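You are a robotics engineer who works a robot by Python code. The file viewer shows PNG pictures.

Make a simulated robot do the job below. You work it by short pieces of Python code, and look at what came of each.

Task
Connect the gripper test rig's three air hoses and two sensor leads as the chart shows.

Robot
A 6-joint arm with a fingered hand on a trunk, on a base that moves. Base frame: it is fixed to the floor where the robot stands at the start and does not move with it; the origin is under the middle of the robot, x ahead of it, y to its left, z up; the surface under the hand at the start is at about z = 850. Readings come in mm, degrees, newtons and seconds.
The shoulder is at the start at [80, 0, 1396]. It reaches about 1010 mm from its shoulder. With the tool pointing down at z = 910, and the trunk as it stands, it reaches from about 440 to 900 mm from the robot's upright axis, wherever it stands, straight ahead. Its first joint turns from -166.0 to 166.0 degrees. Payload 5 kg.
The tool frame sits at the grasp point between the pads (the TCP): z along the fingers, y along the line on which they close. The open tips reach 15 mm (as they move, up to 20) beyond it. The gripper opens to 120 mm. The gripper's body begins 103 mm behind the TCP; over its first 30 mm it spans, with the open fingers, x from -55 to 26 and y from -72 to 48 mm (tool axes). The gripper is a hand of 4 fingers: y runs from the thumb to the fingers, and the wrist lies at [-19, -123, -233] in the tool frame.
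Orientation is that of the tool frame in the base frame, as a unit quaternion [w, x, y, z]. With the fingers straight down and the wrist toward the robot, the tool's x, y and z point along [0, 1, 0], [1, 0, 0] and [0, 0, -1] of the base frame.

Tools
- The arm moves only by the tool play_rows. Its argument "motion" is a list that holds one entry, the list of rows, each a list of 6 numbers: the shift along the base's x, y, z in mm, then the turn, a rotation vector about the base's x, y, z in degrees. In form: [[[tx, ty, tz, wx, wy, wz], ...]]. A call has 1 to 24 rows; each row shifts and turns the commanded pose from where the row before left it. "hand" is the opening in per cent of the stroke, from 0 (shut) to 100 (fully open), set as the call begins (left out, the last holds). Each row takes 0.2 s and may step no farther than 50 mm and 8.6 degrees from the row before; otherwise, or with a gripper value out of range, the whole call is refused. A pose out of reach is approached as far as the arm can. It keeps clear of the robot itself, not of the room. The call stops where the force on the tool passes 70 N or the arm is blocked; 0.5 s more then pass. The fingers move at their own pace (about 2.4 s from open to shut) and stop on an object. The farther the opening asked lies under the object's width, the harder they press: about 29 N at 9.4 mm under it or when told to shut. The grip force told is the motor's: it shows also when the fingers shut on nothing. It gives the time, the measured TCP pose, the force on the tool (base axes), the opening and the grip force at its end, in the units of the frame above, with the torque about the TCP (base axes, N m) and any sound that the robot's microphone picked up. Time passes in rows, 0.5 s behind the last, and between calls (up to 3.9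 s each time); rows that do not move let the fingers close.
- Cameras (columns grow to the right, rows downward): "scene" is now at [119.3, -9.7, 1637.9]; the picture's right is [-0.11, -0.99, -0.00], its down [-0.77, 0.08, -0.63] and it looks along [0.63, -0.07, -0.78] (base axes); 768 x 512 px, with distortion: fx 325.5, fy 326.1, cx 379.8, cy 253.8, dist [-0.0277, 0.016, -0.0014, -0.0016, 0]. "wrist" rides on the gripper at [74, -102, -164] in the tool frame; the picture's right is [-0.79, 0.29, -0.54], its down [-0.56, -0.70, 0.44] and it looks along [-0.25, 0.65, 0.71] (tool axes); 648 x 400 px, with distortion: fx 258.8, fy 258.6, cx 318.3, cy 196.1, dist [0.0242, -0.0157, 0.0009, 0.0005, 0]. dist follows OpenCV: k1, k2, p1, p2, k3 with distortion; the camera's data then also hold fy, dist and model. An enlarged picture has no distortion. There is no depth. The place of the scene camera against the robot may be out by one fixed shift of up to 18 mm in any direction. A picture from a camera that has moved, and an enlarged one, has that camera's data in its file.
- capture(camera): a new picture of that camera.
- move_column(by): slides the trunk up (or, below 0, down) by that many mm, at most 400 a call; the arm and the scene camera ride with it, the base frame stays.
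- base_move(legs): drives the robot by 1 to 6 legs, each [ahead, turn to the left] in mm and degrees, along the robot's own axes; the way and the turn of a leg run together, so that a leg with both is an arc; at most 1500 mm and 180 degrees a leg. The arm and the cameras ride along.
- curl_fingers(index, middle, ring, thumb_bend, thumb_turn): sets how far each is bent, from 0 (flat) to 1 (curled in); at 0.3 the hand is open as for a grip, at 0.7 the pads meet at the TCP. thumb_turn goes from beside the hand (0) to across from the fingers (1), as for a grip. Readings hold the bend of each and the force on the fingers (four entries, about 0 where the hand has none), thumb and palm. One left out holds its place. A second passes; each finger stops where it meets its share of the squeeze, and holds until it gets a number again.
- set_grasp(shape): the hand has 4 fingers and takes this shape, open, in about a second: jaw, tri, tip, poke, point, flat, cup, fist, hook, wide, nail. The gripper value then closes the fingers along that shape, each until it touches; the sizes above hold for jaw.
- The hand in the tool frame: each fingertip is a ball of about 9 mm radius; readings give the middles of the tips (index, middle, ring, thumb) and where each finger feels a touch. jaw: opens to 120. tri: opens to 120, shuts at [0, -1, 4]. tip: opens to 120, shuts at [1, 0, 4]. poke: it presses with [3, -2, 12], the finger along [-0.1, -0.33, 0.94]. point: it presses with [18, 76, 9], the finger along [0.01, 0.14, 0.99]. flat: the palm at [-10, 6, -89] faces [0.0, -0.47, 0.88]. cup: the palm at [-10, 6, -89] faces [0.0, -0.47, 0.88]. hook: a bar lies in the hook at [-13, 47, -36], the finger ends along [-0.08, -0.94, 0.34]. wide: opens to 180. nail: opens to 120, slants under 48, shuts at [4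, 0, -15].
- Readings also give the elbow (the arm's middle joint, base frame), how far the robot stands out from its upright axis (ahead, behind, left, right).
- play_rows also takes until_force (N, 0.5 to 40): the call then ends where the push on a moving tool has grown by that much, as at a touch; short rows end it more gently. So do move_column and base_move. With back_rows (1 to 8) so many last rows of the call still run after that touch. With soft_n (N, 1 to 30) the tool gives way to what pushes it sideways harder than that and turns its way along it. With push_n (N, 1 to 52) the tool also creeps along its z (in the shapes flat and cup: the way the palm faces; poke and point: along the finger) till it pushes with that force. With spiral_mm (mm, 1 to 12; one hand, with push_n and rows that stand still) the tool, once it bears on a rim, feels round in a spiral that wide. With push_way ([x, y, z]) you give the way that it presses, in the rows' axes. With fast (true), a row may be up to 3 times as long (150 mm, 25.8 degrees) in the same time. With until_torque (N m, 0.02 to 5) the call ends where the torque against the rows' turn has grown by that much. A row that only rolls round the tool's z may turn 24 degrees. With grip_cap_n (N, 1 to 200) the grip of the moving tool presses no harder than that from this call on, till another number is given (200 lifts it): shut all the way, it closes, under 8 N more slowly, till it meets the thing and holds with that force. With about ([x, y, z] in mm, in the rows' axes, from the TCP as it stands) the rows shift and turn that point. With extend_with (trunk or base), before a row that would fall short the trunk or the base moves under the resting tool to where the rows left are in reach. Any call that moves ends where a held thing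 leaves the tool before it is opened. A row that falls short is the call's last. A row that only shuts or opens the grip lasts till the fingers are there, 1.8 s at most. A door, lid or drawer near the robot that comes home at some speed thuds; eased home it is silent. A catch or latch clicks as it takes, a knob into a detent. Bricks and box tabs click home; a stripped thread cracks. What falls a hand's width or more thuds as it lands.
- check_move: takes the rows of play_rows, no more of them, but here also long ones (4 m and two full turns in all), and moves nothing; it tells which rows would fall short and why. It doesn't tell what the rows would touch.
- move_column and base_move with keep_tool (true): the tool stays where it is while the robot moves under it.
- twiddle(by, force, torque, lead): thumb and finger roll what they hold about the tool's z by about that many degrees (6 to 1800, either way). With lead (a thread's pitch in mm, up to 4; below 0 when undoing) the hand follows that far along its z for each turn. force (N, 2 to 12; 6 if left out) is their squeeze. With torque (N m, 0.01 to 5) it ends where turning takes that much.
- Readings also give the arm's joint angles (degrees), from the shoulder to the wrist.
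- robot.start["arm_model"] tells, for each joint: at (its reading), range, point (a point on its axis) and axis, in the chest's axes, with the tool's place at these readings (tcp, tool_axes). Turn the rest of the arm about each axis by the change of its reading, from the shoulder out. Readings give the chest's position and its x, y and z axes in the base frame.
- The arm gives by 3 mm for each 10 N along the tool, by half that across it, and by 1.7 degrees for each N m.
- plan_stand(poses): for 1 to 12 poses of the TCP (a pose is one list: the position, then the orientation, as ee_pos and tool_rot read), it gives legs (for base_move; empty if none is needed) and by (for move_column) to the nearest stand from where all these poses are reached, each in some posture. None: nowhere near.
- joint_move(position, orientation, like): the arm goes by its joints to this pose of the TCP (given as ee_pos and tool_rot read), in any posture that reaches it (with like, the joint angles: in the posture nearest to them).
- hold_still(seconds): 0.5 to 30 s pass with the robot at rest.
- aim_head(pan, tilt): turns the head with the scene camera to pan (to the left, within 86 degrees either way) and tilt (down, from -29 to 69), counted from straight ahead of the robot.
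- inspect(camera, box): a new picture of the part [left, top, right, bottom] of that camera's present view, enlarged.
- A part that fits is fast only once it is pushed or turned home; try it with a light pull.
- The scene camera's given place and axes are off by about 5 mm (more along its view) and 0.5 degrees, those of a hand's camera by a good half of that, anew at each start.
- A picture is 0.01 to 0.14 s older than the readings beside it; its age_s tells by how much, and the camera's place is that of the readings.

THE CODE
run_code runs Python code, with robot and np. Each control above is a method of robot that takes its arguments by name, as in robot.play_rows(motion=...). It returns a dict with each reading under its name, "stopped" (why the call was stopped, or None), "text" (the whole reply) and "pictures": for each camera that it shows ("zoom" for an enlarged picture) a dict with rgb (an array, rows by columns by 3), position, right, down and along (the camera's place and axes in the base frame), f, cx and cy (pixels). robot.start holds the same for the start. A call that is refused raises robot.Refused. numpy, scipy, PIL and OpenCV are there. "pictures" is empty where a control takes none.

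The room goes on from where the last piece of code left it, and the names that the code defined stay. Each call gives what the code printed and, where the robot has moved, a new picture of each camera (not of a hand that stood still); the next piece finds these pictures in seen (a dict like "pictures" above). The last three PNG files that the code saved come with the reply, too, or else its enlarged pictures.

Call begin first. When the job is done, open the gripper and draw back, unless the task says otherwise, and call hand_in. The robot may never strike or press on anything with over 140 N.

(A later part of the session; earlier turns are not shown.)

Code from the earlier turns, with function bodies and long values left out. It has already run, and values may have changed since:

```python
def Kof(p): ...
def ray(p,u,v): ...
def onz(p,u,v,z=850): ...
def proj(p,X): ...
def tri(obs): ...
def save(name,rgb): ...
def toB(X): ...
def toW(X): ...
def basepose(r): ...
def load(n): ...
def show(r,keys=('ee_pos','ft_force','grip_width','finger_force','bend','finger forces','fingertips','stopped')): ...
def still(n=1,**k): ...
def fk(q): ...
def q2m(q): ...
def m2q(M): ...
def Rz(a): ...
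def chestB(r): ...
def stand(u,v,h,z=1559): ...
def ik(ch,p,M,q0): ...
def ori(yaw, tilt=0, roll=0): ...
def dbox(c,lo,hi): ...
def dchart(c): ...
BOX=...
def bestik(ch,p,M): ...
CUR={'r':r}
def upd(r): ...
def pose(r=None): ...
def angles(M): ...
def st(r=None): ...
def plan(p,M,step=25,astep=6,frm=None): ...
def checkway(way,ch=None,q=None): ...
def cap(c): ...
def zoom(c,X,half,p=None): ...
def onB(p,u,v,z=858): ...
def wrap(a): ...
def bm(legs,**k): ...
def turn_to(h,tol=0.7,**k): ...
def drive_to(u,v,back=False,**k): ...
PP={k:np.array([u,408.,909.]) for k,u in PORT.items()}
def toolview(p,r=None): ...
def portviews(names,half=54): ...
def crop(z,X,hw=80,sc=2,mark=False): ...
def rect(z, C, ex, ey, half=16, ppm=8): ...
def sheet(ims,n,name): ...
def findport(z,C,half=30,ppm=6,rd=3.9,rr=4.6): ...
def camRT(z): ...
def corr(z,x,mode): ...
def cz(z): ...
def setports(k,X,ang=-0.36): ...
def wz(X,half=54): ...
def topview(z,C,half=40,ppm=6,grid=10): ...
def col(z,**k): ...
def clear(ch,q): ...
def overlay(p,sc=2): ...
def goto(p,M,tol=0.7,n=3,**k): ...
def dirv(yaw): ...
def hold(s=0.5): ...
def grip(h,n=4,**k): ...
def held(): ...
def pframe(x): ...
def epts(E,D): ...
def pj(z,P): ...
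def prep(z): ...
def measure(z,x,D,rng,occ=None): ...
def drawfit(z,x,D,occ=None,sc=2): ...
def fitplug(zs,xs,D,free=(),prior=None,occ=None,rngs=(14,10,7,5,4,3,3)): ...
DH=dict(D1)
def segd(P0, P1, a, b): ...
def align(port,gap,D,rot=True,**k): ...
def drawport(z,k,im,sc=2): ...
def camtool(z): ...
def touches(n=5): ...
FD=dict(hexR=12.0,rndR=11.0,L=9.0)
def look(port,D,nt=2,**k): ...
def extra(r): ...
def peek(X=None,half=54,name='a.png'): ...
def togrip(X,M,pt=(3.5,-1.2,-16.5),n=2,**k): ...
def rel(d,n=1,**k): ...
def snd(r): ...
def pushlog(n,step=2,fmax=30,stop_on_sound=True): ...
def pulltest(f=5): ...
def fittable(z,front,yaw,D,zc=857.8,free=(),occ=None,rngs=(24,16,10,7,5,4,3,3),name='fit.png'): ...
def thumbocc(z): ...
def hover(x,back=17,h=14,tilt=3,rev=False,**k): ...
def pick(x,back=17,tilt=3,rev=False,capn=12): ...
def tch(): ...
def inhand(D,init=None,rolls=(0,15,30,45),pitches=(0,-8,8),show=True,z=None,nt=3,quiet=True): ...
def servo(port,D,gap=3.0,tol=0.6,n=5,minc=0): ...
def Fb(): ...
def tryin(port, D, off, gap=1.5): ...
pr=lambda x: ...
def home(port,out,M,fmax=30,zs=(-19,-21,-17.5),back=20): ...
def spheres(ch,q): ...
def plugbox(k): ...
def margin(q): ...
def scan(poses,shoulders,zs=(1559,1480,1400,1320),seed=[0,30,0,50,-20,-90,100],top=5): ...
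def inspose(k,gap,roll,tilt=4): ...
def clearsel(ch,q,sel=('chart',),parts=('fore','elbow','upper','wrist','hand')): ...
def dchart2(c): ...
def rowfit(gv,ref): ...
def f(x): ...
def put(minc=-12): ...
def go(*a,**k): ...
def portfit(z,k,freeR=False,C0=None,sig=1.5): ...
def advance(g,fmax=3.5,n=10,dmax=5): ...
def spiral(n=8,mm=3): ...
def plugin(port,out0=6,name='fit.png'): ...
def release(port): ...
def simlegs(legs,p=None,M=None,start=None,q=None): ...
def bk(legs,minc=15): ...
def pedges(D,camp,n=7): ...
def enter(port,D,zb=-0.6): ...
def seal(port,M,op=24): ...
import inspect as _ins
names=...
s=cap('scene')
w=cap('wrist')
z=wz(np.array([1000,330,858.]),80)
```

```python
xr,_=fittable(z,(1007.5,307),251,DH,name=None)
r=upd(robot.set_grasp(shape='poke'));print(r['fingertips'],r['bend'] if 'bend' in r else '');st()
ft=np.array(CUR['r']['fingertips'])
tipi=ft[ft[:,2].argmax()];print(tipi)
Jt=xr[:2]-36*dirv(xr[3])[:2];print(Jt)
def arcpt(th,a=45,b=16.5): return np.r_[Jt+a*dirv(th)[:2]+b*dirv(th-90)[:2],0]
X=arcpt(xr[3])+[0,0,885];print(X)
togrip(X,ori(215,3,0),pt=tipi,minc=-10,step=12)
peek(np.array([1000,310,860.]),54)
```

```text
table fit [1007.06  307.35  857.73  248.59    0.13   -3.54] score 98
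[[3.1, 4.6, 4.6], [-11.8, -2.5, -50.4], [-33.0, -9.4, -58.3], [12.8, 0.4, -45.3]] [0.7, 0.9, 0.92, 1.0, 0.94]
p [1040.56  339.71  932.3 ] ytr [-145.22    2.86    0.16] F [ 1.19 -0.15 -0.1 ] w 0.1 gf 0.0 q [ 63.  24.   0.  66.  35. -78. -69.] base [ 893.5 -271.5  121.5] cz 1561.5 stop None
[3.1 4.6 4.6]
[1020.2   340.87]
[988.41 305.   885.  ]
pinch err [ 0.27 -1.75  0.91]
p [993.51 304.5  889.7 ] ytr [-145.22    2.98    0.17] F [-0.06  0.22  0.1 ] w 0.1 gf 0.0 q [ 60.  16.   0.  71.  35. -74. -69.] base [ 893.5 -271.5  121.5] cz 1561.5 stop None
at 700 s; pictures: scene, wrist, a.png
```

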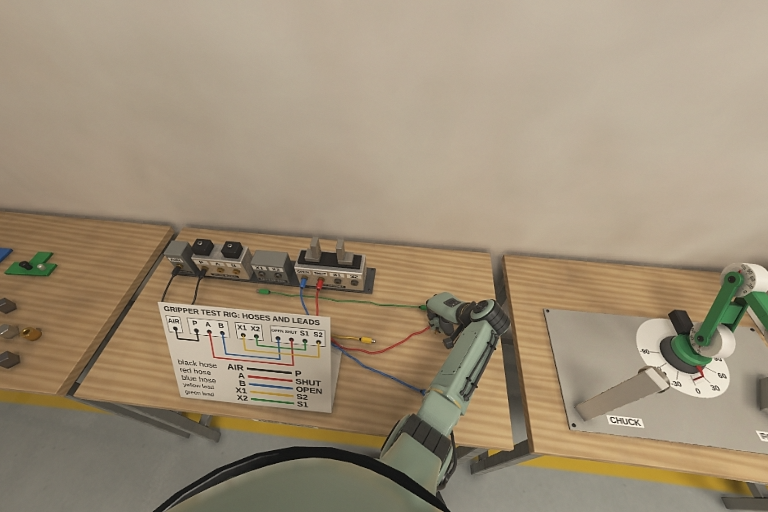

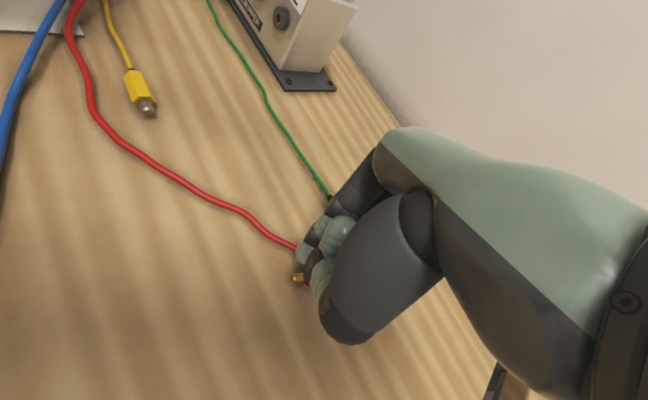

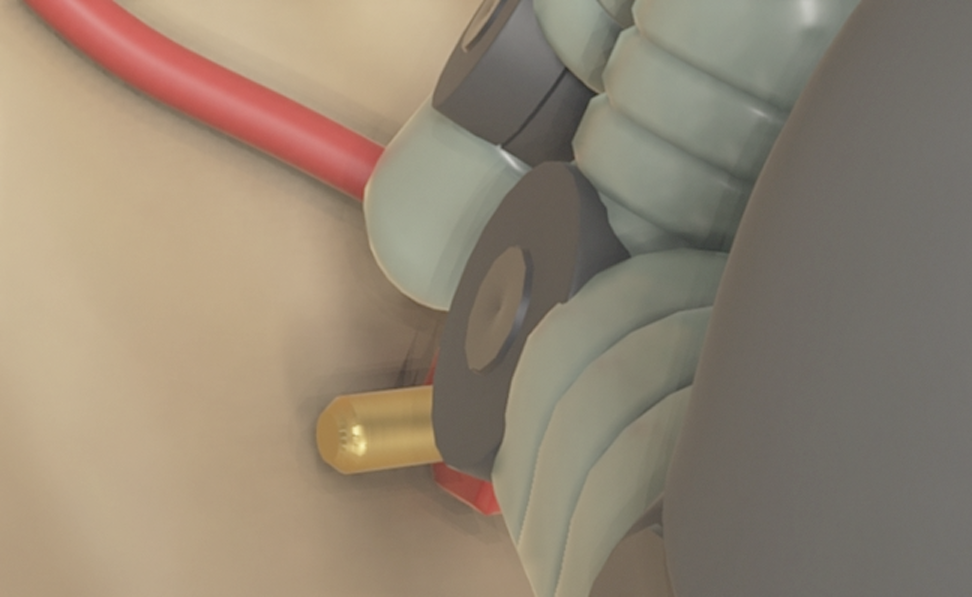

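```python
r=go(d=[0,1.5,-23],step=3,minc=-25,until_force=3)
th0=xr[3];prev=arcpt(th0)
for th in (th0+4,th0+18,th0+32,th0+46,th0+56):
    nx=arcpt(th,43,13);r=go(d=nx-prev,step=3,minc=-25,until_force=5,quiet=True);prev=nx;print(th,Fb(),r.get('touch'),r['stopped'])
    if r['stopped']: break
go(d=-4*dirv(th+90),step=4,minc=-25,quiet=True)
go(d=[0,0,55],step=12,minc=-25)
r=upd(robot.set_grasp(shape='nail'));grip(26,6)
go(d=[25,15,10],minc=0)
z=wz(np.array([1020,320,858.]),70)
save('a.png',topview(z,np.array([1020,320,858.]),70,5))
```

```text
clr (34, 'tip', 'table') p [991.28 306.28 864.8 ] ytr [-145.23    2.77   -0.3 ] F [-0.95  0.63  0.2 ] w 0.1 gf 0.0 q [ 60.  17.   0.  65.  37. -70. -72.] base [ 893.5 -271.5  121.5] cz 1561.5 stop None
252.5865655815102 [-0.08 -0.21  0.7 ] None None
266.5865655815102 [ 0.24 -0.58 -0.3 ] None None
280.5865655815102 [-0.4   0.45  0.2 ] None None
294.5865655815102 [ 1.02 -0.71  0.1 ] None None
304.5865655815102 [0.24 0.34 0.3 ] None None
clr (42, 'tip', 'table') p [1035.6   294.83  920.6 ] ytr [-145.23    2.77   -0.3 ] F [-1.04 -0.78  0.3 ] w 0.1 gf 0.0 q [ 65.  17.   0.  74.  36. -80. -70.] base [ 893.5 -271.5  121.5] cz 1561.5 stop None
w 31.1 gf 0.1 ff [0.1, 0.1, 0.0, 0.0, 0.0, 0.0] tips [[4.5, 24.9, -13.1], [-12.3, -5.1, -55.5], [3.0, -25.2, -16.8]] F [-1.03 -0.5   0.7 ] None
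clr (100, 'wrist', 'nbR') p [1060.15  310.35  930.4 ] ytr [-145.12    2.89   -0.3 ] F [-1.62  0.18  0.3 ] w 31.1 gf 0.0 q [ 67.  22.   0.  69.  36. -81. -72.] base [ 893.5 -271.5  121.5] cz 1561.5 stop None
at 714 s; pictures: scene, wrist, a.png
```

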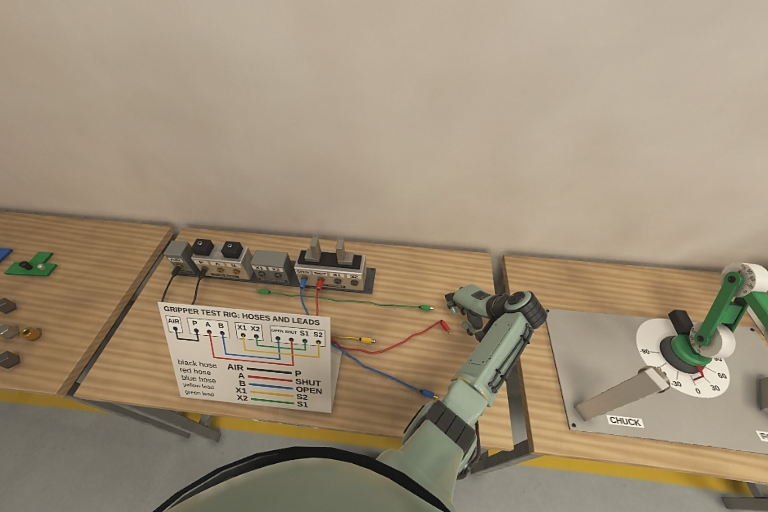

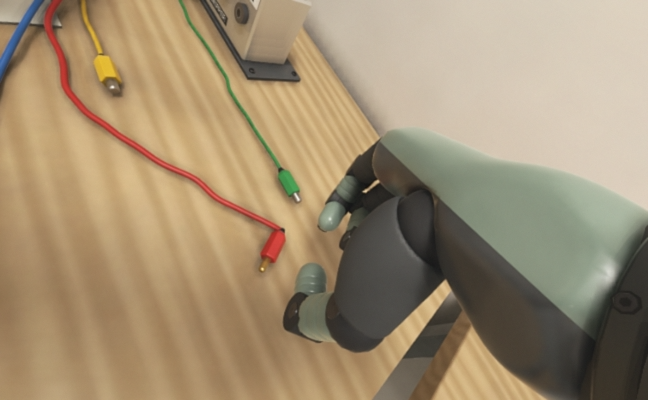

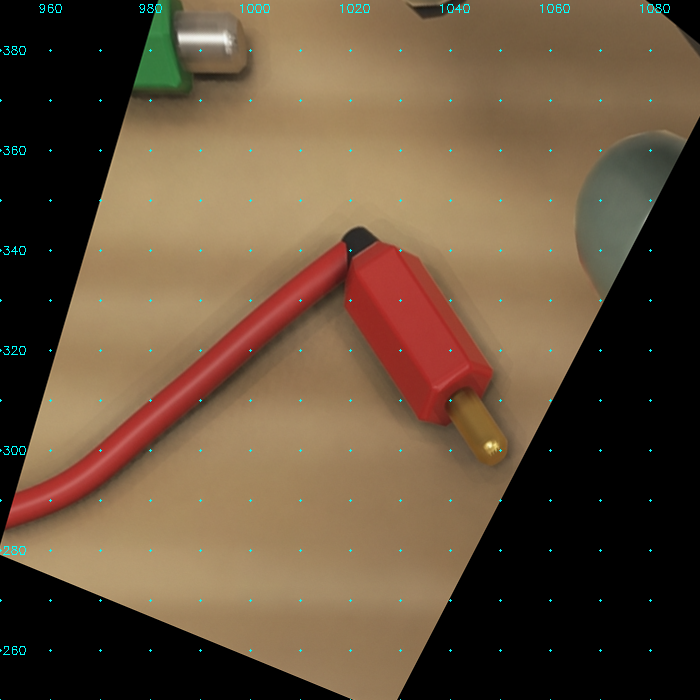

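```python
xr,_=fittable(z,(1041,311),303,DH,name='fit.png')
zg=wz(np.array([978,382,858.]),54)
xg,DS=fittable(zg,(985,382),0,dict(DH,rp=5.0,rp2=4.0,Lp=13),free=tuple(DH),name='fit2.png');print({k:round(float(v),2) for k,v in DS.items()})
zy=wz(np.array([805,255,858.]),40)
save('a.png',topview(zy,np.array([800,255,858.]),50,6))
for t in (3,4):
    M=ori(xr[3],t,0);p=np.r_[xr[:2],858]-18*dirv(xr[3])-M@np.array([3.5,-1,-15.5])
    for dz in (0,60,200):
        rows,way=plan(p+[0,0,dz],M);print(checkway(way))
```

```text
table fit [1041.65  310.45  857.77  303.6     0.49    0.34] score 105
table fit [986.36 381.55 857.8    0.14  -0.01  -4.29] score 93
{'R': 9.15, 'cf': 0.92, 'Lb': 28.21, 'Lt': 3.82, 'Rt': 5.93, 'rp': 4.69, 'Lp': 12.85, 'cp': 1.36, 'rp2': 4.31}
((39, 'finger', 'table'), 51.6, 18, array([  53.86,   47.9 ,    0.  ,   11.92,   17.41,  -81.58, -151.07]))
((83, 'wrist', 'nbR'), 30.4, 12, array([  53.98,   51.98,    0.  ,   11.89,   17.4 ,  -90.02, -149.31]))
((82, 'wrist', 'nbR'), 5.0, 6, array([  54.03,   54.29,    0.  ,   27.75,   19.29, -115.  , -142.17]))
((39, 'finger', 'table'), 52.8, 16, array([  53.61,   47.94,    0.  ,   11.92,   16.87,  -81.69, -150.34]))
((83, 'wrist', 'nbR'), 31.7, 14, array([  53.72,   52.02,    0.  ,   11.9 ,   16.85,  -90.14, -148.61]))
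((82, 'wrist', 'nbR'), 3.9, 5, array([  53.77,   54.55,    0.  ,   27.26,   18.68, -115.  , -141.73]))
at 714 s; pictures: fit.png, fit2.png, a.png
```

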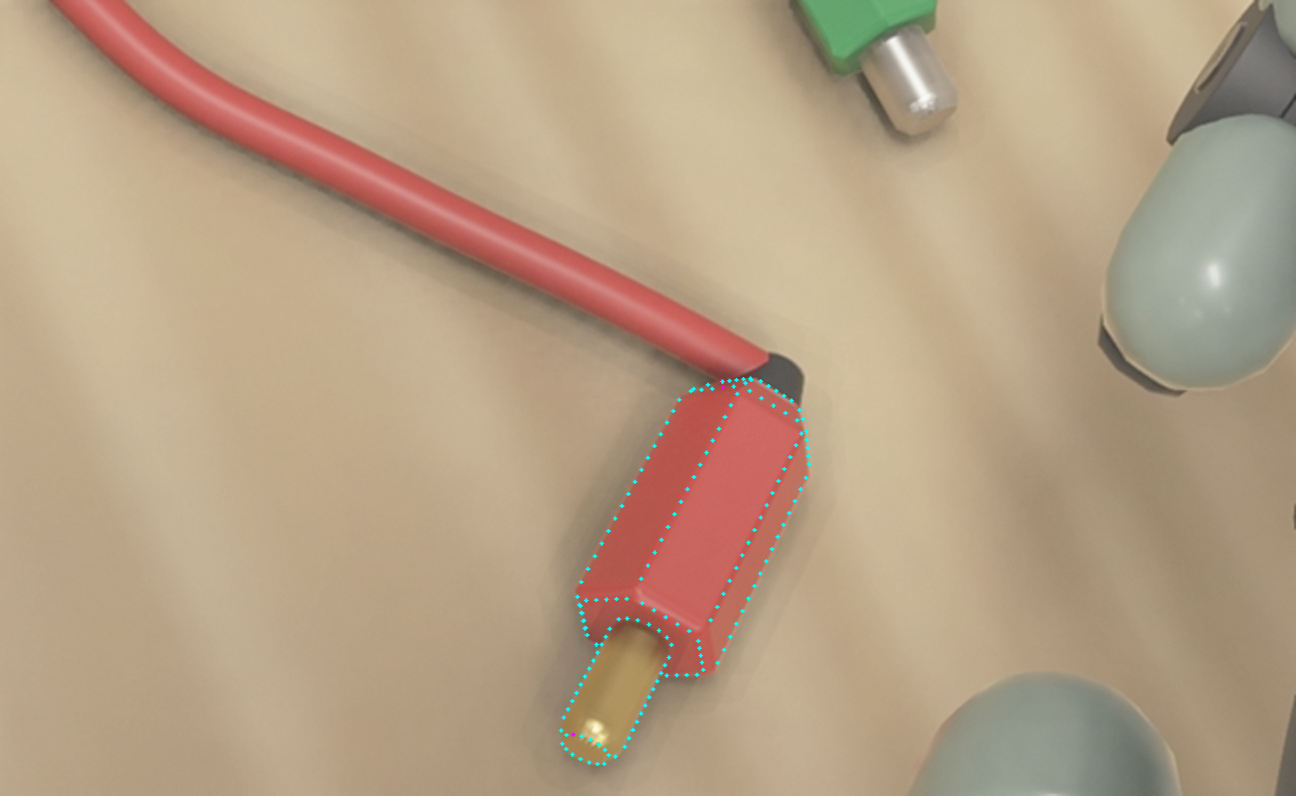

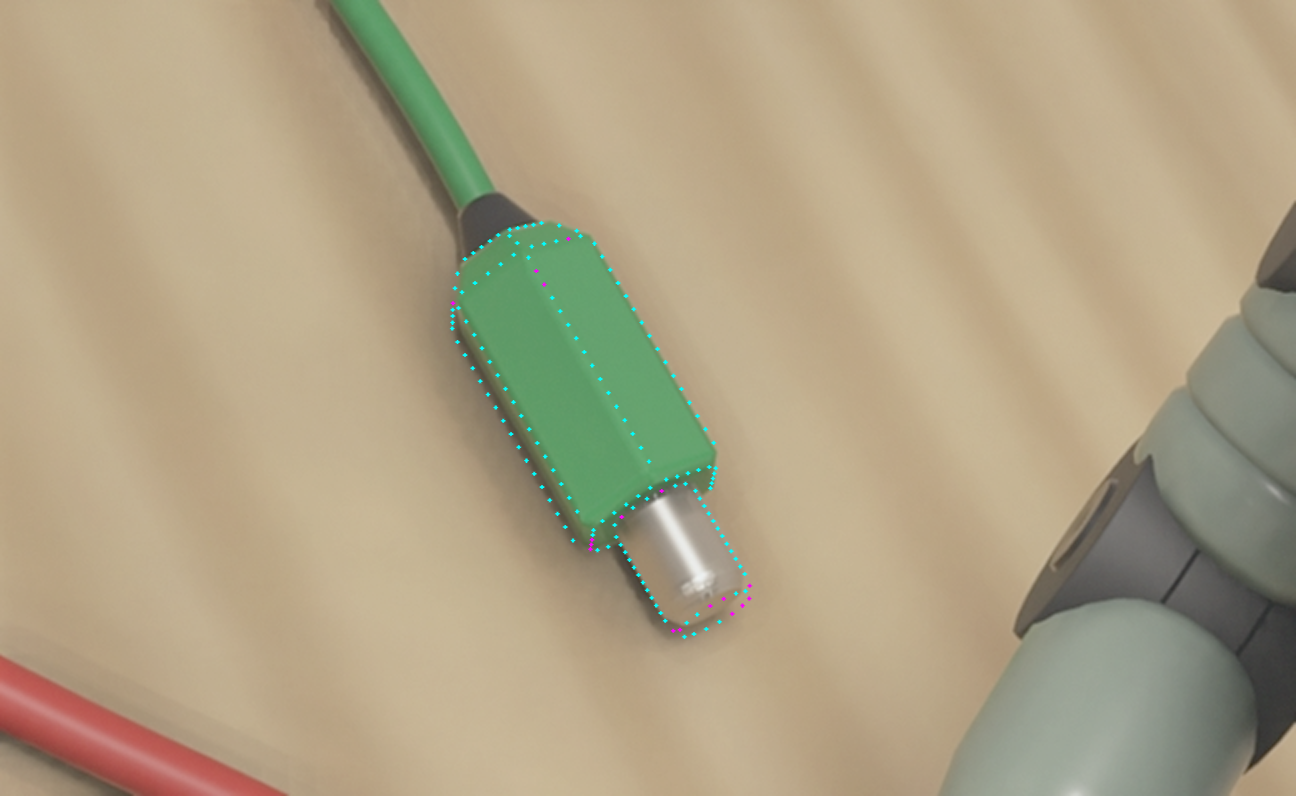

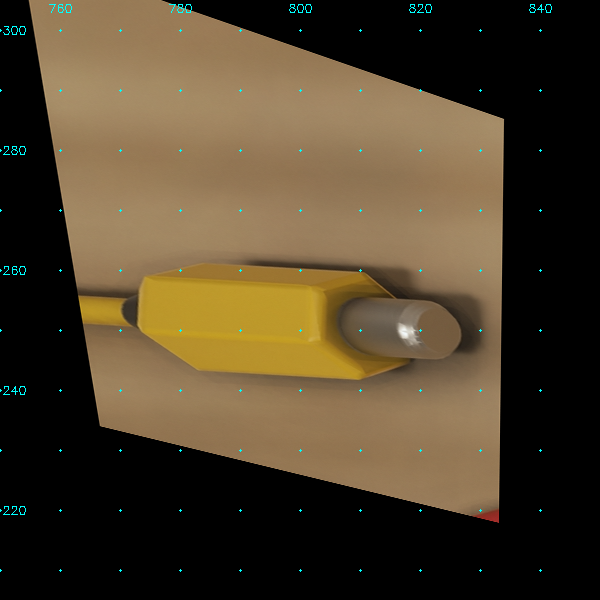

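```python
DS=dict(DH,R=8.85,rp=4.6,rp2=3.7,Lp=12.3)
M=ori(xr[3],4,0);pk=np.r_[xr[:2],858]-18*dirv(xr[3])-M@np.array([3.5,-1,-15.5])
u,v,h=basepose(CUR['r'])
for fw in (0,40,80,120):
  uu,vv=u+fw*np.cos(np.radians(h)),v+fw*np.sin(np.radians(h))
  for zt in (1560,1500,1450,1400):
    ch=stand(uu,vv,h,zt);o=[]
    for dz in (-6,40,90):
        q,e=ik(ch,pk+[0,0,dz],M,[54,40,0,40,17,-90,-150]);o.append((round(e),q.round().astype(int).tolist(),clear(ch,q)[0]))
    print(fw,zt,o)
print('A');
sh=[(a,b) for a in (150,250,350,450,550) for b in (-260,-220,-180,-140,-100)]
scan([inspose('A',40,22),inspose('A',-12,22)],sh,zs=(1559,1480),top=12)
```

```text
0 1560 [(55, [54, 48, 0, 12, 17, -81, -151], 34), (38, [54, 51, 0, 12, 17, -88, -149], 75), (22, [54, 54, 0, 12, 17, -94, -148], 121)]
0 1500 [(33, [54, 52, 0, 12, 17, -90, -149], 28), (19, [54, 55, 0, 12, 17, -96, -147], 71), (5, [54, 58, 0, 12, 17, -102, -146], 118)]
0 1450 [(18, [54, 55, 0, 12, 17, -96, -147], 24), (5, [54, 58, 0, 12, 17, -102, -146], 68), (4, [54, 55, 0, 27, 19, -115, -142], 115)]
0 1400 [(4, [54, 59, 0, 12, 17, -103, -146], 21), (4, [54, 55, 0, 27, 19, -115, -142], 65), (17, [54, 70, 0, 2, 18, -108, -145], 114)]
40 1560 [(43, [57, 47, 0, 12, 15, -83, -153], 31), (27, [57, 50, 0, 12, 15, -90, -151], 73), (10, [57, 53, 0, 12, 15, -97, -150], 119)]
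40 1500 [(22, [57, 51, 0, 12, 15, -92, -151], 26), (7, [57, 54, 0, 12, 15, -98, -150], 68), (0, [57, 48, 0, 33, 17, -114, -145], 117)]
40 1450 [(6, [57, 54, 0, 12, 15, -99, -150], 22), (0, [57, 48, 0, 33, 17, -114, -145], 67), (19, [57, 65, 0, 2, 16, -106, -149], 113)]
40 1400 [(1, [57, 48, 0, 34, 17, -115, -145], 21), (19, [57, 65, 0, 2, 16, -106, -149], 63), (30, [57, 69, 0, 2, 16, -111, -147], 110)]
80 1560 [(33, [60, 46, 0, 12, 13, -86, -155], 29), (16, [60, 49, 0, 12, 14, -92, -154], 71), (0, [60, 50, 0, 18, 14, -103, -152], 117)]
80 1500 [(11, [60, 50, 0, 12, 14, -94, -154], 23), (0, [60, 46, 0, 27, 14, -108, -150], 67), (14, [60, 48, 0, 30, 15, -115, -148], 111)]
80 1450 [(0, [60, 46, 0, 29, 14, -109, -150], 21), (14, [60, 48, 0, 30, 15, -115, -148], 61), (31, [60, 64, 0, 2, 14, -108, -151], 108)]
80 1400 [(16, [60, 49, 0, 29, 15, -115, -148], 18), (31, [60, 64, 0, 2, 14, -108, -151], 58), (42, [60, 68, 0, 2, 15, -114, -150], 105)]
120 1560 [(24, [63, 46, 0, 12, 12, -88, -158], 27), (7, [63, 49, 0, 12, 12, -94, -157], 68), (0, [63, 41, 0, 37, 13, -112, -153], 117)]
120 1500 [(2, [63, 50, 0, 12, 12, -96, -156], 21), (0, [63, 40, 0, 40, 13, -115, -152], 67), (26, [63, 50, 0, 25, 13, -115, -152], 106)]
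120 1450 [(2, [63, 40, 0, 40, 13, -115, -152], 21), (26, [63, 50, 0, 25, 13, -115, -152], 56), (41, [63, 64, 0, 2, 12, -110, -154], 104)]
120 1400 [(28, [63, 51, 0, 24, 13, -115, -152], 18), (41, [63, 64, 0, 2, 12, -110, -154], 54), (54, [63, 67, 0, 2, 13, -115, -152], 97)]
A
(8, 150, -260, 1559, [((30, 'finger', 'plugP'), 36, 55), ((8, 'finger', 'plugP'), 47, 29)])
(8, 150, -260, 1480, [((23, 'fore', 'chart'), 22, 70), ((8, 'finger', 'plugP'), 29, 53)])
(8, 150, -220, 1559, [((30, 'finger', 'plugP'), 31, 67), ((8, 'finger', 'plugP'), 37, 50)])
(8, 150, -220, 1480, [((22, 'fore', 'chart'), 18, 80), ((8, 'finger', 'plugP'), 23, 67)])
(8, 150, -180, 1559, [((30, 'finger', 'plugP'), 28, 76), ((8, 'finger', 'plugP'), 32, 63)])
(8, 150, -180, 1480, [((23, 'fore', 'chart'), 16, 89), ((8, 'finger', 'plugP'), 19, 77)])
(8, 150, -140, 1559, [((30, 'finger', 'plugP'), 24, 84), ((8, 'finger', 'plugP'), 29, 73)])
(8, 150, -140, 1480, [((24, 'fore', 'chart'), 14, 96), ((8, 'finger', 'plugP'), 16, 86)])
(8, 150, -100, 1559, [((30, 'finger', 'plugP'), 18, 92), ((8, 'finger', 'plugP'), 25, 82)])
(8, 150, -100, 1480, [((26, 'fore', 'chart'), 12, 103), ((8, 'finger', 'plugP'), 14, 94)])
(8, 250, -260, 1559, [((19, 'fore', 'chart'), 32, 58), ((8, 'finger', 'plugP'), 41, 35)])
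(8, 250, -220, 1559, [((12, 'fore', 'chart'), 28, 69), ((8, 'finger', 'plugP'), 34, 53)])
at 714 s; pictures: none, as the robot has not moved
```

```python
go(p=[1030,330,960],minc=20)
bk([[140,0]])
col(1505,keep_tool=True)
M=ori(xr[3],4,0)
for dz in (-6,30,60): print(checkway(plan(pk+[0,0,dz],M)[1]))
go(p=pk+[0,0,45],M=M,minc=10)
z=wz(np.r_[xr[:2],858]-10*dirv(xr[3]),54)
xr,_=fittable(z,xr[:2],xr[3],DH,occ=thumbocc(z))
```

```text
clr (114, 'wrist', 'nbR') p [1028.73  332.28  958.6 ] ytr [-145.23    2.77   -0.19] F [0.3  0.26 0.6 ] w 31.1 gf 0.1 q [ 62.  21.   0.  74.  35. -82. -66.] base [ 893.5 -271.5  121.5] cz 1561.5 stop None
{'end': array([ 820., -152.,  122.]), 'clear': (131, 'wrist', 'nbR'), 'ikerr': 0.0, 'leg': 358, 'margin': 21, 'q': array([ 78.,  14.,   0.,  84.,  37., -94., -76.])}
p [1030.71  330.16  959.1 ] ytr [-145.23    2.77   -0.3 ] F [0.24 0.34 0.1 ] w 31.1 gf 0.1 q [ 78.  14.   0.  85.  37. -94. -76.] base [ 824.7 -151.8  121.2] cz 1560.8 stop None
p [1030.85  330.15  959.  ] ytr [-145.23    2.77   -0.3 ] F [-0.37 -0.19  0.5 ] w 31.1 gf 0.1 q [  78.   15.    0.   93.   38. -101.  -70.] base [ 824.8 -151.9  121.2] cz 1507.3 stop None
((21, 'tip', 'table'), 0.0, 10, array([  64.39,   45.55,    0.  ,   18.7 ,   10.98,  -99.88, -156.89]))
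((57, 'tip', 'table'), 0.9, 6, array([  64.39,   38.28,    0.  ,   39.74,   11.79, -113.38, -154.06]))
((79, 'tip', 'table'), 17.7, 6, array([  64.34,   42.05,    0.  ,   35.49,   12.01, -115.  , -153.4 ]))
Traceback (most recent call last):
  File "code111", line 6, in <module>
    go(p=pk+[0,0,45],M=M,minc=10)
    ~~^^^^^^^^^^^^^^^^^^^^^^^^^^^
  File "code77", line 5, in go
    r=_go(*a,**k)
  File "code14", line 48, in go
    if w[0]<minc or e>1.5 or j>40: raise RuntimeError(f'not moved: clearance {w} ikerr {e} jump {j} q {q.round()}')
                                   ^^^^^^^^^^^^^^^^^^^^^^^^^^^^^^^^^^^^^^^^^^^^^^^^^^^^^^^^^^^^^^^^^^^^^^^^^^^^^^^^
RuntimeError: not moved: clearance (68, 'tip', 'table') ikerr 9.3 jump 6 q [  64.   39.    0.   40.   12. -115. -154.]
at 720 s; pictures: scene, wrist
```

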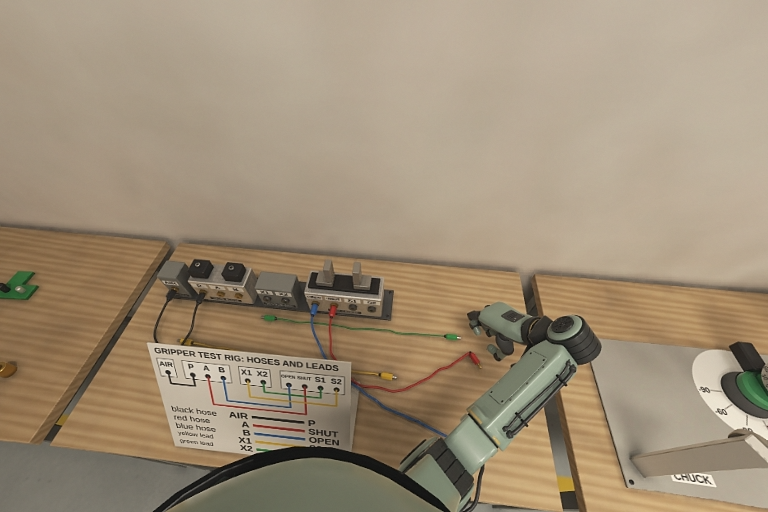

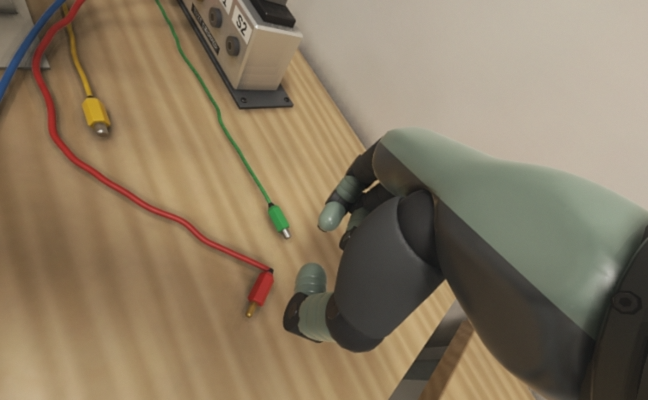

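```python
col(1499,keep_tool=True)
go(p=pk+[0,0,45],M=ori(265,4,0),minc=10)
go(p=pk+[0,0,20],M=ori(xr[3],4,0),minc=10,step=8)
z=wz(np.r_[xr[:2],858]-10*dirv(xr[3]),54)
xr,_=fittable(z,xr[:2],xr[3],DH,occ=thumbocc(z))
```

```text
p [1031.08  330.35  959.6 ] ytr [-145.23    2.77   -0.3 ] F [-0.09  0.71  0.1 ] w 31.1 gf 0.1 q [  78.   15.    0.   94.   38. -102.  -69.] base [ 824.8 -151.9  121.2] cz 1497.5 stop None
clr (72, 'tip', 'table') p [1027.08  326.72  884.2 ] ytr [-94.87   3.83  -0.31] F [-1.19 -0.77 -0.3 ] w 31.1 gf 0.0 q [  72.   30.    0.   59.   30. -112. -119.] base [ 824.8 -151.9  121.2] cz 1497.6 stop None
clr (47, 'tip', 'table') p [1031.    326.96  864.3 ] ytr [-56.26   4.06   0.1 ] F [-0.18  0.51 -0.6 ] w 31.1 gf 0.0 q [  64.   38.    0.   40.   12. -114. -154.] base [ 824.8 -151.9  121.2] cz 1497.6 stop None
table fit [1038.72  310.41  857.99  303.17   -0.59    6.19] score 76
at 725 s; pictures: scene, wrist, fit.png
```

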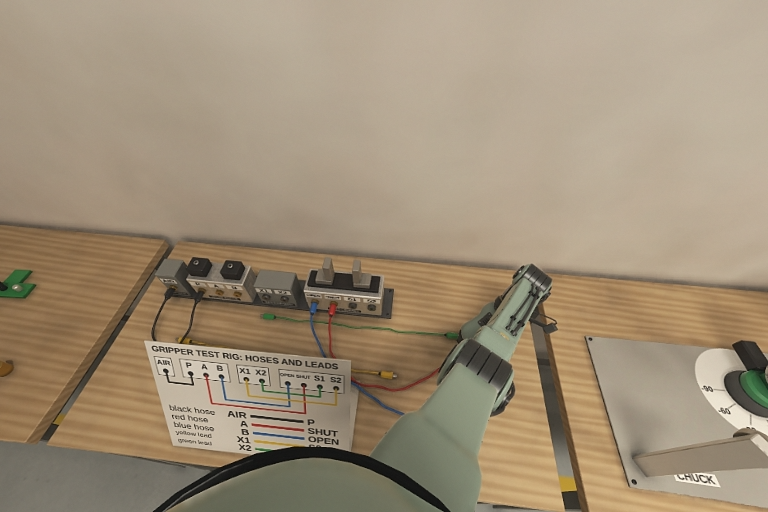

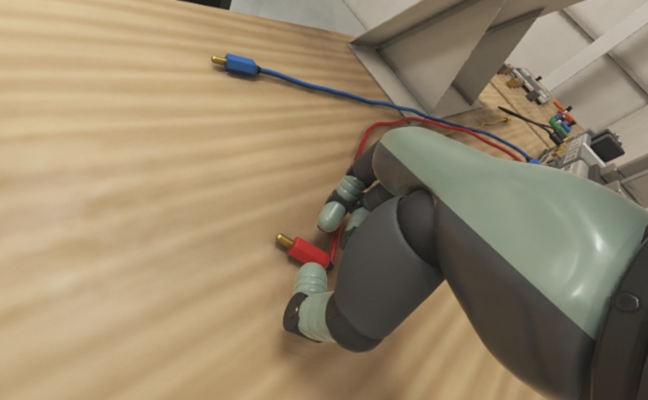

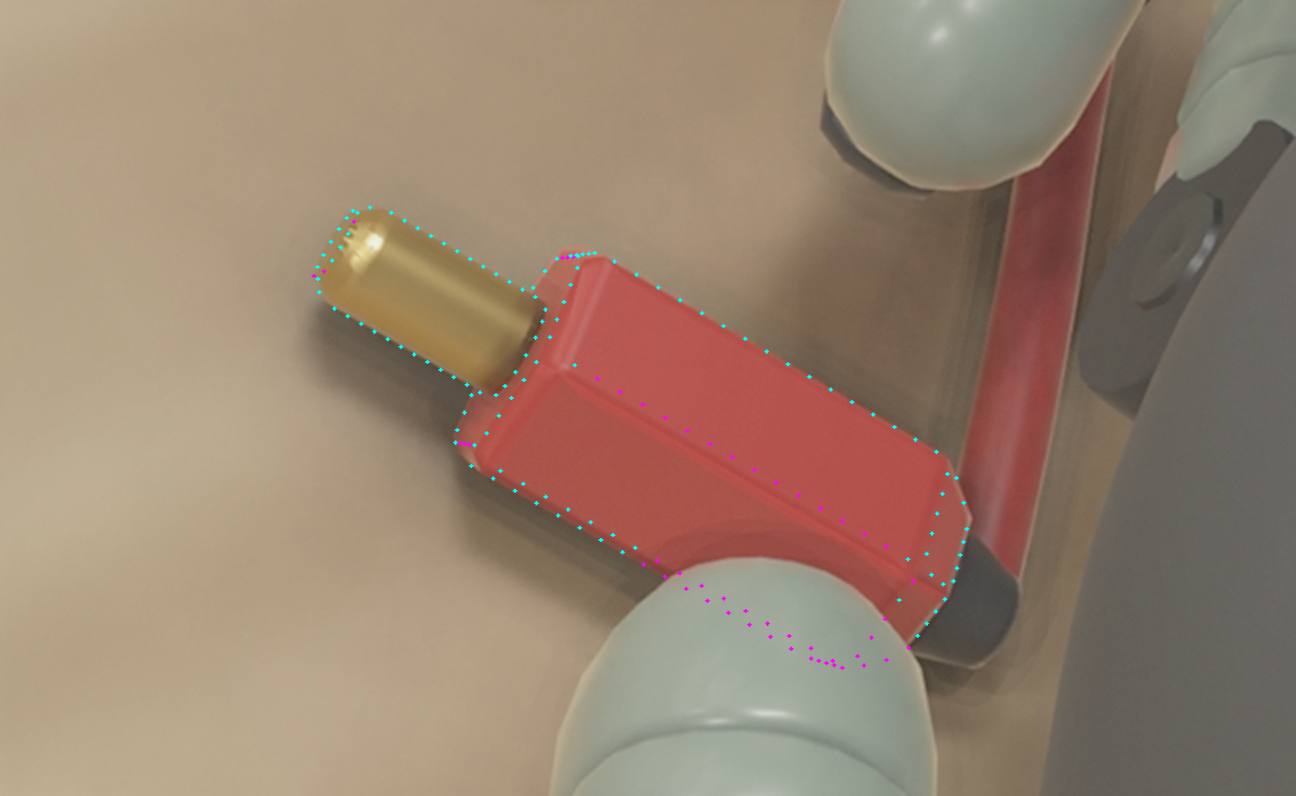

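```python
pick(xr,back=17,tilt=4,capn=12)
x=inhand(DH,quiet=False)
```

```text
pinch err [-0.82  0.01  1.59]
p [1024.52  326.61  850.6 ] ytr [-56.91   4.05   0.12] F [-0.09 -0.35 -0.1 ] w 31.1 gf 0.2 q [  64.   39.    0.   36.   12. -110. -154.] base [ 824.8 -151.9  121.2] cz 1497.6 stop None
clr (21, 'tip', 'table') p [1024.23  327.55  843.8 ] ytr [-56.91   4.05   0.12] F [0.53 0.46 1.3 ] w 31.9 gf 0.0 q [  64.   40.    0.   33.   12. -108. -154.] base [ 824.8 -151.9  121.2] cz 1497.6 stop stopped in row 8: the force on the tool changed by as much as was asked; the commanded pose now lies on the row's line, as far along as the tool got
[1.0, 0.0, 0.1, 0.0, 0.0, 0.0] [[8.0, 19.7, -6.0], None, None, None]
w 13.1 gf 5.2 ff [6.2, 0.0, 0.0, 0.0, 5.1, 0.0] tips [[5.6, 14.2, -14.3], [-12.6, -4.0, -67.8], [3.2, -18.5, -17.5]] F [-0.89 -0.65  4.2 ] None
w 12.4 gf 12.0 ff [10.7, 0.0, 0.1, 0.0, 11.1, 0.0] tips [[5.6, 14.2, -14.3], [-12.1, -2.8, -69.2], [3.1, -17.0, -17.0]] F [-0.59 -1.45  2.9 ] None
[[4.6, 6.6, -14.9], None, None, [2.2, -11.3, -14.1]]
p [1025.3   327.55  842.  ] ytr [-57.15   4.13   0.22] F [-0.59 -1.45  2.9 ] w 12.4 gf 12.0 q [  64.   40.    0.   32.   12. -108. -154.] base [ 824.8 -151.9  121.2] cz 1497.6 stop None
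clr (32, 'tip', 'table') p [1024.29  328.39  858.7 ] ytr [-56.99   4.04   0.29] F [-0.39 -0.61  0.5 ] w 11.7 gf 12.1 q [  64.   38.    0.   39.   12. -112. -153.] base [ 824.8 -151.9  121.2] cz 1497.6 stop None
[9.3, 0.0, 0.0, 0.0, 8.2, 0.0] [[4.7, 7.4, -15.3], None, None, [2.2, -11.1, -12.8]]
  score 82 [1039.    312.07  872.14  -56.65   -1.17   -5.23] tool [ 21.41  -2.2  -12.18] touchmid [  4.08  -1.83 -14.38] prior [ 0.59 -0.61 -0.29]
  score 81 [1039.06  312.07  872.24  -56.65   -1.09   -5.11] tool [ 21.46  -2.26 -12.28] touchmid [  4.08  -1.83 -14.38] prior [ 0.72 -0.53 -0.29]
  score 81 [1039.    312.07  872.14  -56.67   -1.17   -5.04] tool [ 21.42  -2.2  -12.18] touchmid [  4.08  -1.83 -14.38] prior [ 0.61 -0.61 -0.28]
at 736 s; pictures: scene, wrist, fit.png
```

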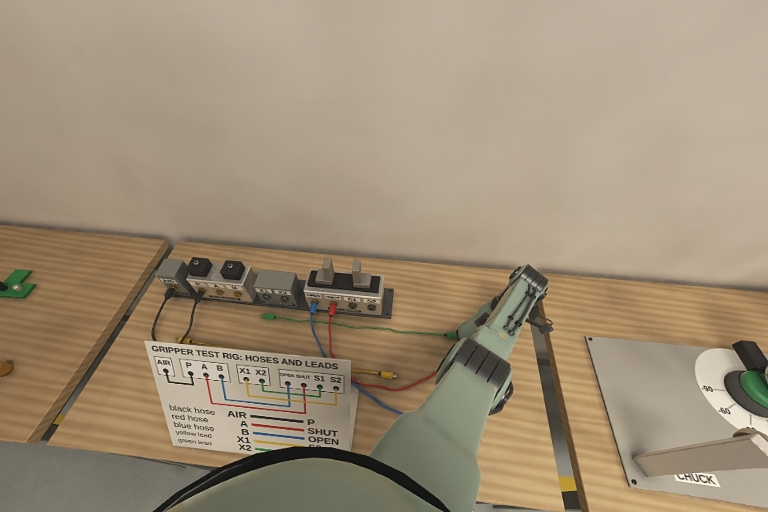

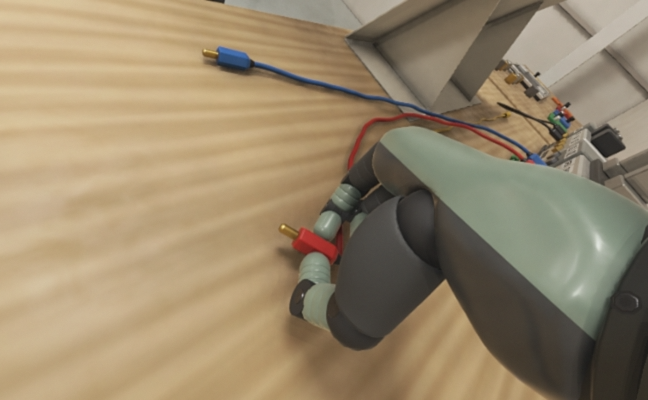

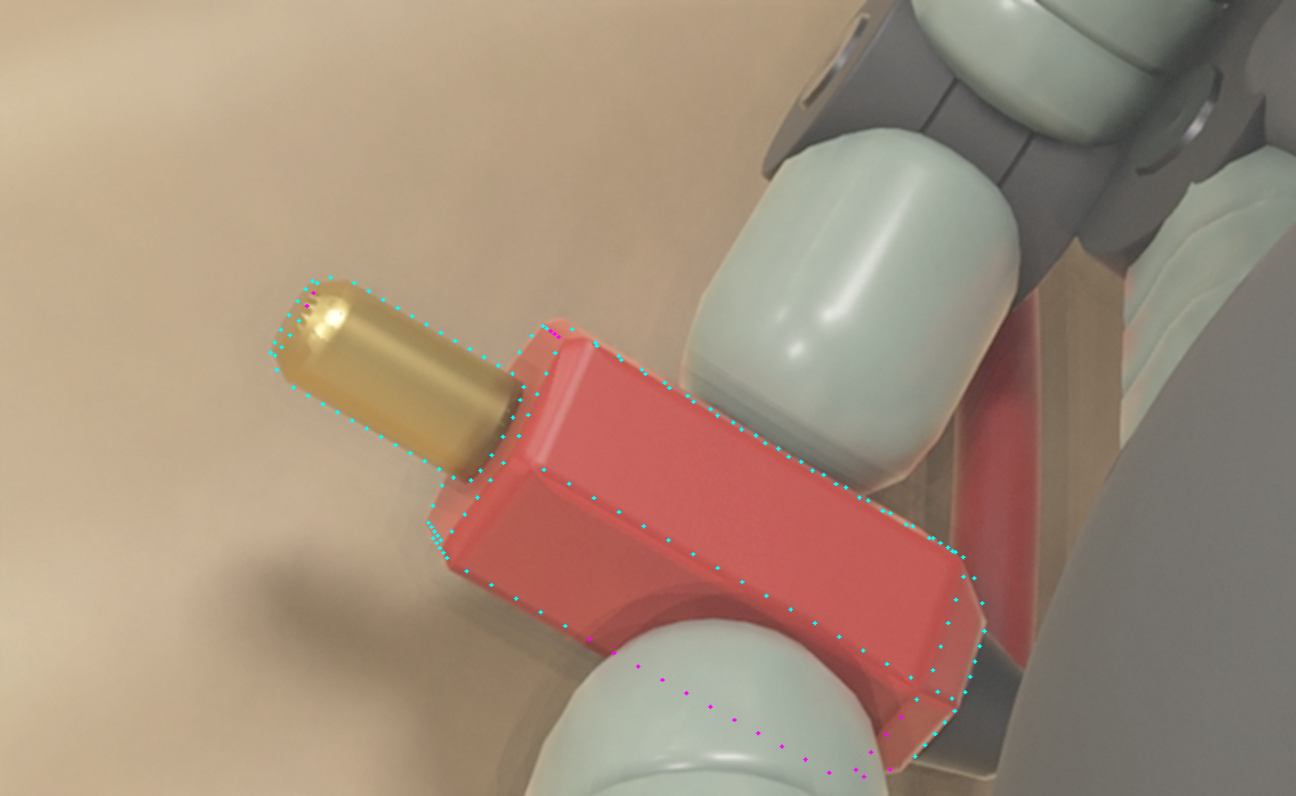

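```python
col(1559);tch()
def simway(ws,ch=None,q=None,frm=None):
    frm=frm or pose();q=np.array(CUR['r']['joint angles']) if q is None else q
    for p,a in ws:
        M=ori(*a);rows,way=plan(p,M,frm=frm);w,e,j,q=checkway(way,ch,q);print(p,a,w,e,j,q.round(),'hose',round(np.linalg.norm(np.array(p)-ROOT)));frm=(np.array(p,float),M)
    return frm,q
ROOT=np.array([622,380,911.])
W1=[([990,310,960],(290,10,15)),([940,300,1010],(255,15,20)),([880,300,1070],(205,20,10)),([800,320,1130],(165,15,10)),([680,330,1150],(150,15,15))]
frm,q=simway(W1)
print(simlegs([[-170,0],[0,59],[400,0]],p=frm[0],M=frm[1],q=q))
```

```text
p [1025.2   328.26  919.3 ] ytr [-57.     4.06   0.13] F [-0.32 -0.55  0.2 ] w 11.6 gf 12.1 q [  64.   38.    0.   39.   12. -112. -153.] base [ 824.8 -151.9  121.2] cz 1559.3 stop None
   w 11.6 [9.3, 0.0, 0.0, 0.0, 8.4, 0.1] [[4.6, 6.8, -15.5], None, None, [3.2, -10.3, -14.2]]
[990, 310, 960] (290, 10, 15) (112, 'finger', 'table') 24.2 11 [  59.   21.    0.   76.   10. -115. -129.] hose 378
[940, 300, 1010] (255, 15, 20) (120, 'elbow', 'chart') 35.4 6 [  57.   15.    0.   93.   17. -115.  -85.] hose 343
[880, 300, 1070] (205, 20, 10) (123, 'elbow', 'chart') 34.2 6 [  64.    9.    0.  111.   36. -114.  -32.] hose 313
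[800, 320, 1130] (165, 15, 10) (119, 'finger', 'chart') 0.0 7 [  45.    1.    0.  134.   12. -107.   14.] hose 289
[680, 330, 1150] (150, 15, 15) (84, 'fore', 'chart') 0.0 6 [  20.    6.    0.  134.   -6. -115.   44.] hose 251
{'end': array([ 513., -299.,  180.]), 'clear': (91, 'fore', 'chart'), 'ikerr': 0.0, 'leg': 355, 'margin': 1, 'q': array([118.,  39.,   0.,  78.,  11., -94.,  12.])}
at 737 s; pictures: scene, wrist
```

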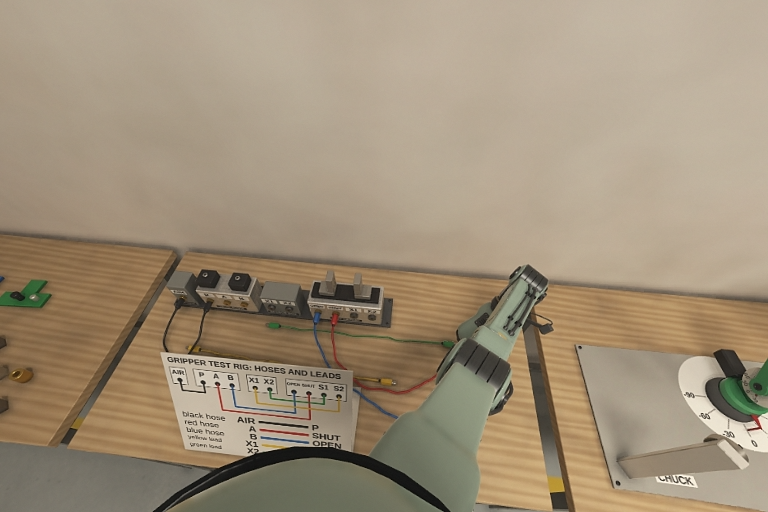

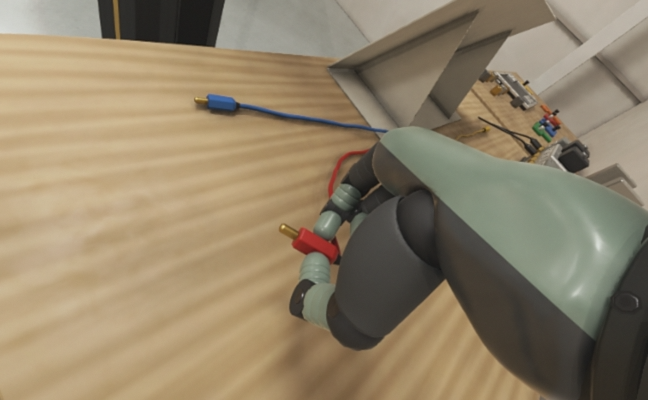

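```python
go(p=[1005,310,935],M=ori(285,0,15),step=12,astep=4,minc=20);tch()
bk([[-150,0]]);tch()
W1=[([965,300,1010],(270,0,20)),([920,300,1060],(240,5,20)),([880,310,1100],(200,15,10)),([800,320,1150],(170,15,5)),([680,330,1170],(155,15,10))]
frm,q=simway(W1)
print(simlegs([[-20,0],[0,59],[400,0]],p=frm[0],M=frm[1],q=q))
```

```text
clr (108, 'tip', 'table') p [1003.77  310.69  935.2 ] ytr [-75.02  -0.12  14.82] F [ 0.05 -0.36 -0.3 ] w 11.6 gf 12.0 q [  64.   19.    0.   79.   16. -113. -133.] base [ 824.8 -151.9  121.2] cz 1559.3 stop None
   w 11.6 [9.2, 0.1, 0.1, 0.0, 8.4, 0.1] [[4.5, 7.2, -14.7], None, None, [2.7, -9.9, -14.5]]
{'end': array([ 902., -280.,  121.]), 'clear': (114, 'finger', 'table'), 'ikerr': 0.0, 'leg': 355, 'margin': 4, 'q': array([  51.,   32.,    0.,   57.,   19., -101., -123.])}
p [1002.09  310.03  935.6 ] ytr [-74.86  -0.1   14.83] F [ 0.04 -0.5  -0.5 ] w 8.2 gf 11.9 q [  51.   32.    0.   57.   19. -101. -123.] base [ 899.5 -281.8  121.4] cz 1558.7 stop None
   w 8.2 [9.5, 0.0, 0.0, 0.0, 9.7, 0.0] [[3.9, 6.8, -11.4], None, None, [2.8, -8.9, -13.3]]
[965, 300, 1010] (270, 0, 20) (131, 'finger', 'table') 0.0 7 [  46.   26.    0.   80.   18. -110.  -99.] hose 366
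[920, 300, 1060] (240, 5, 20) (154, 'finger', 'grip') 0.0 6 [  44.   26.    0.   88.   19. -112.  -62.] hose 343
[880, 310, 1100] (200, 15, 10) (155, 'finger', 'grip') 0.0 6 [  46.   21.    0.  101.   26. -104.  -18.] hose 327
[800, 320, 1150] (170, 15, 5) (125, 'finger', 'chart') 0.0 6 [ 32.  15.   0. 118.   7. -99.  18.] hose 304
[680, 330, 1170] (155, 15, 10) (114, 'finger', 'chart') 0.0 5 [  13.   22.    0.  113.  -10. -106.   44.] hose 270
{'end': array([ 510., -302.,  180.]), 'clear': (128, 'finger', 'chart'), 'ikerr': 0.0, 'leg': 383, 'margin': 10, 'q': array([119.,  39.,   0.,  82.,  14., -94.,   7.])}
at 742 s; pictures: scene, wrist
```

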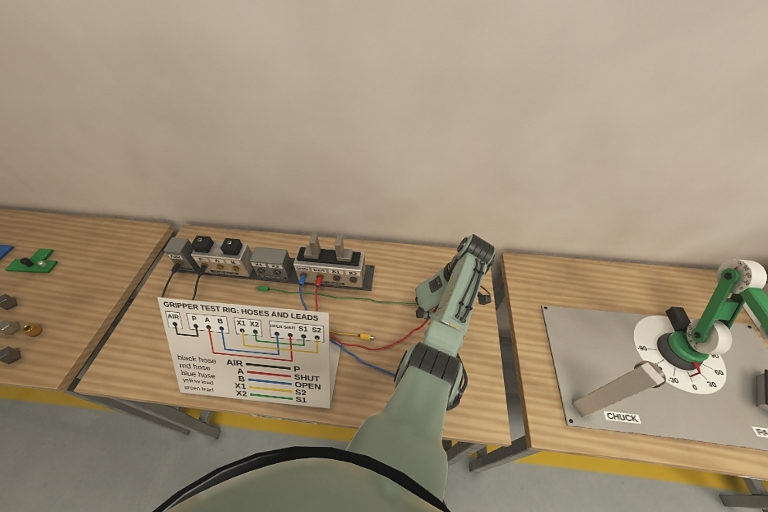

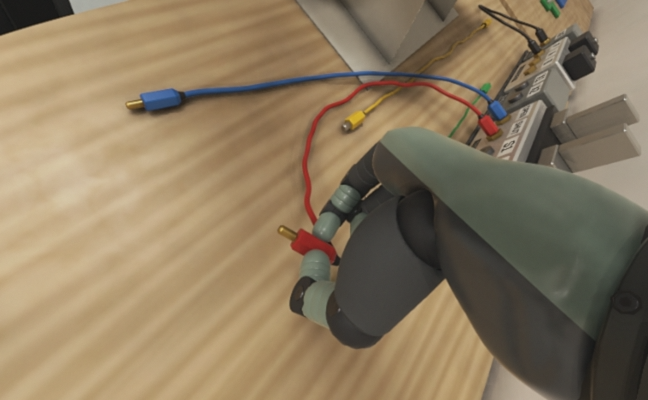

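```python
for p,a in W1[:3]:
    go(p=p,M=ori(*a),step=12,astep=4,minc=30);tch()
peek()
```

```text
clr (123, 'finger', 'table') p [ 965.2   297.66 1007.8 ] ytr [-90.15  -0.05  19.73] F [ 0.02 -0.78  0.  ] w 8.6 gf 11.4 q [  47.   26.    0.   81.   18. -110. -100.] base [ 899.4 -281.7  121.4] cz 1558.7 stop None
   w 8.6 [10.0, 0.0, 0.1, 0.0, 10.6, 0.0] [[4.8, 6.5, -12.5], None, None, [4.0, -8.6, -13.2]]
clr (154, 'finger', 'grip') p [ 920.29  303.27 1062.1 ] ytr [-119.65    5.     20.33] F [-0.81 -0.44 -0.3 ] w 8.6 gf 12.2 q [  43.   27.    0.   88.   19. -112.  -62.] base [ 899.4 -281.7  121.4] cz 1558.7 stop None
   w 8.6 [9.2, 0.0, 0.0, 0.1, 10.0, 0.0] [[5.3, 7.6, -11.9], None, None, [4.3, -8.7, -13.1]]
clr (154, 'finger', 'grip') p [ 878.45  308.25 1101.6 ] ytr [-160.04   14.95    9.76] F [-0.3  -1.33  0.1 ] w 9.9 gf 11.7 q [  46.   20.    0.  102.   26. -104.  -18.] base [ 899.4 -281.7  121.4] cz 1559.0 stop None
   w 9.9 [10.0, 0.0, 0.0, 0.0, 10.9, 0.0] [[5.3, 5.7, -13.5], None, None, [3.4, -9.5, -15.4]]
at 749 s; pictures: scene, wrist, a.png
```

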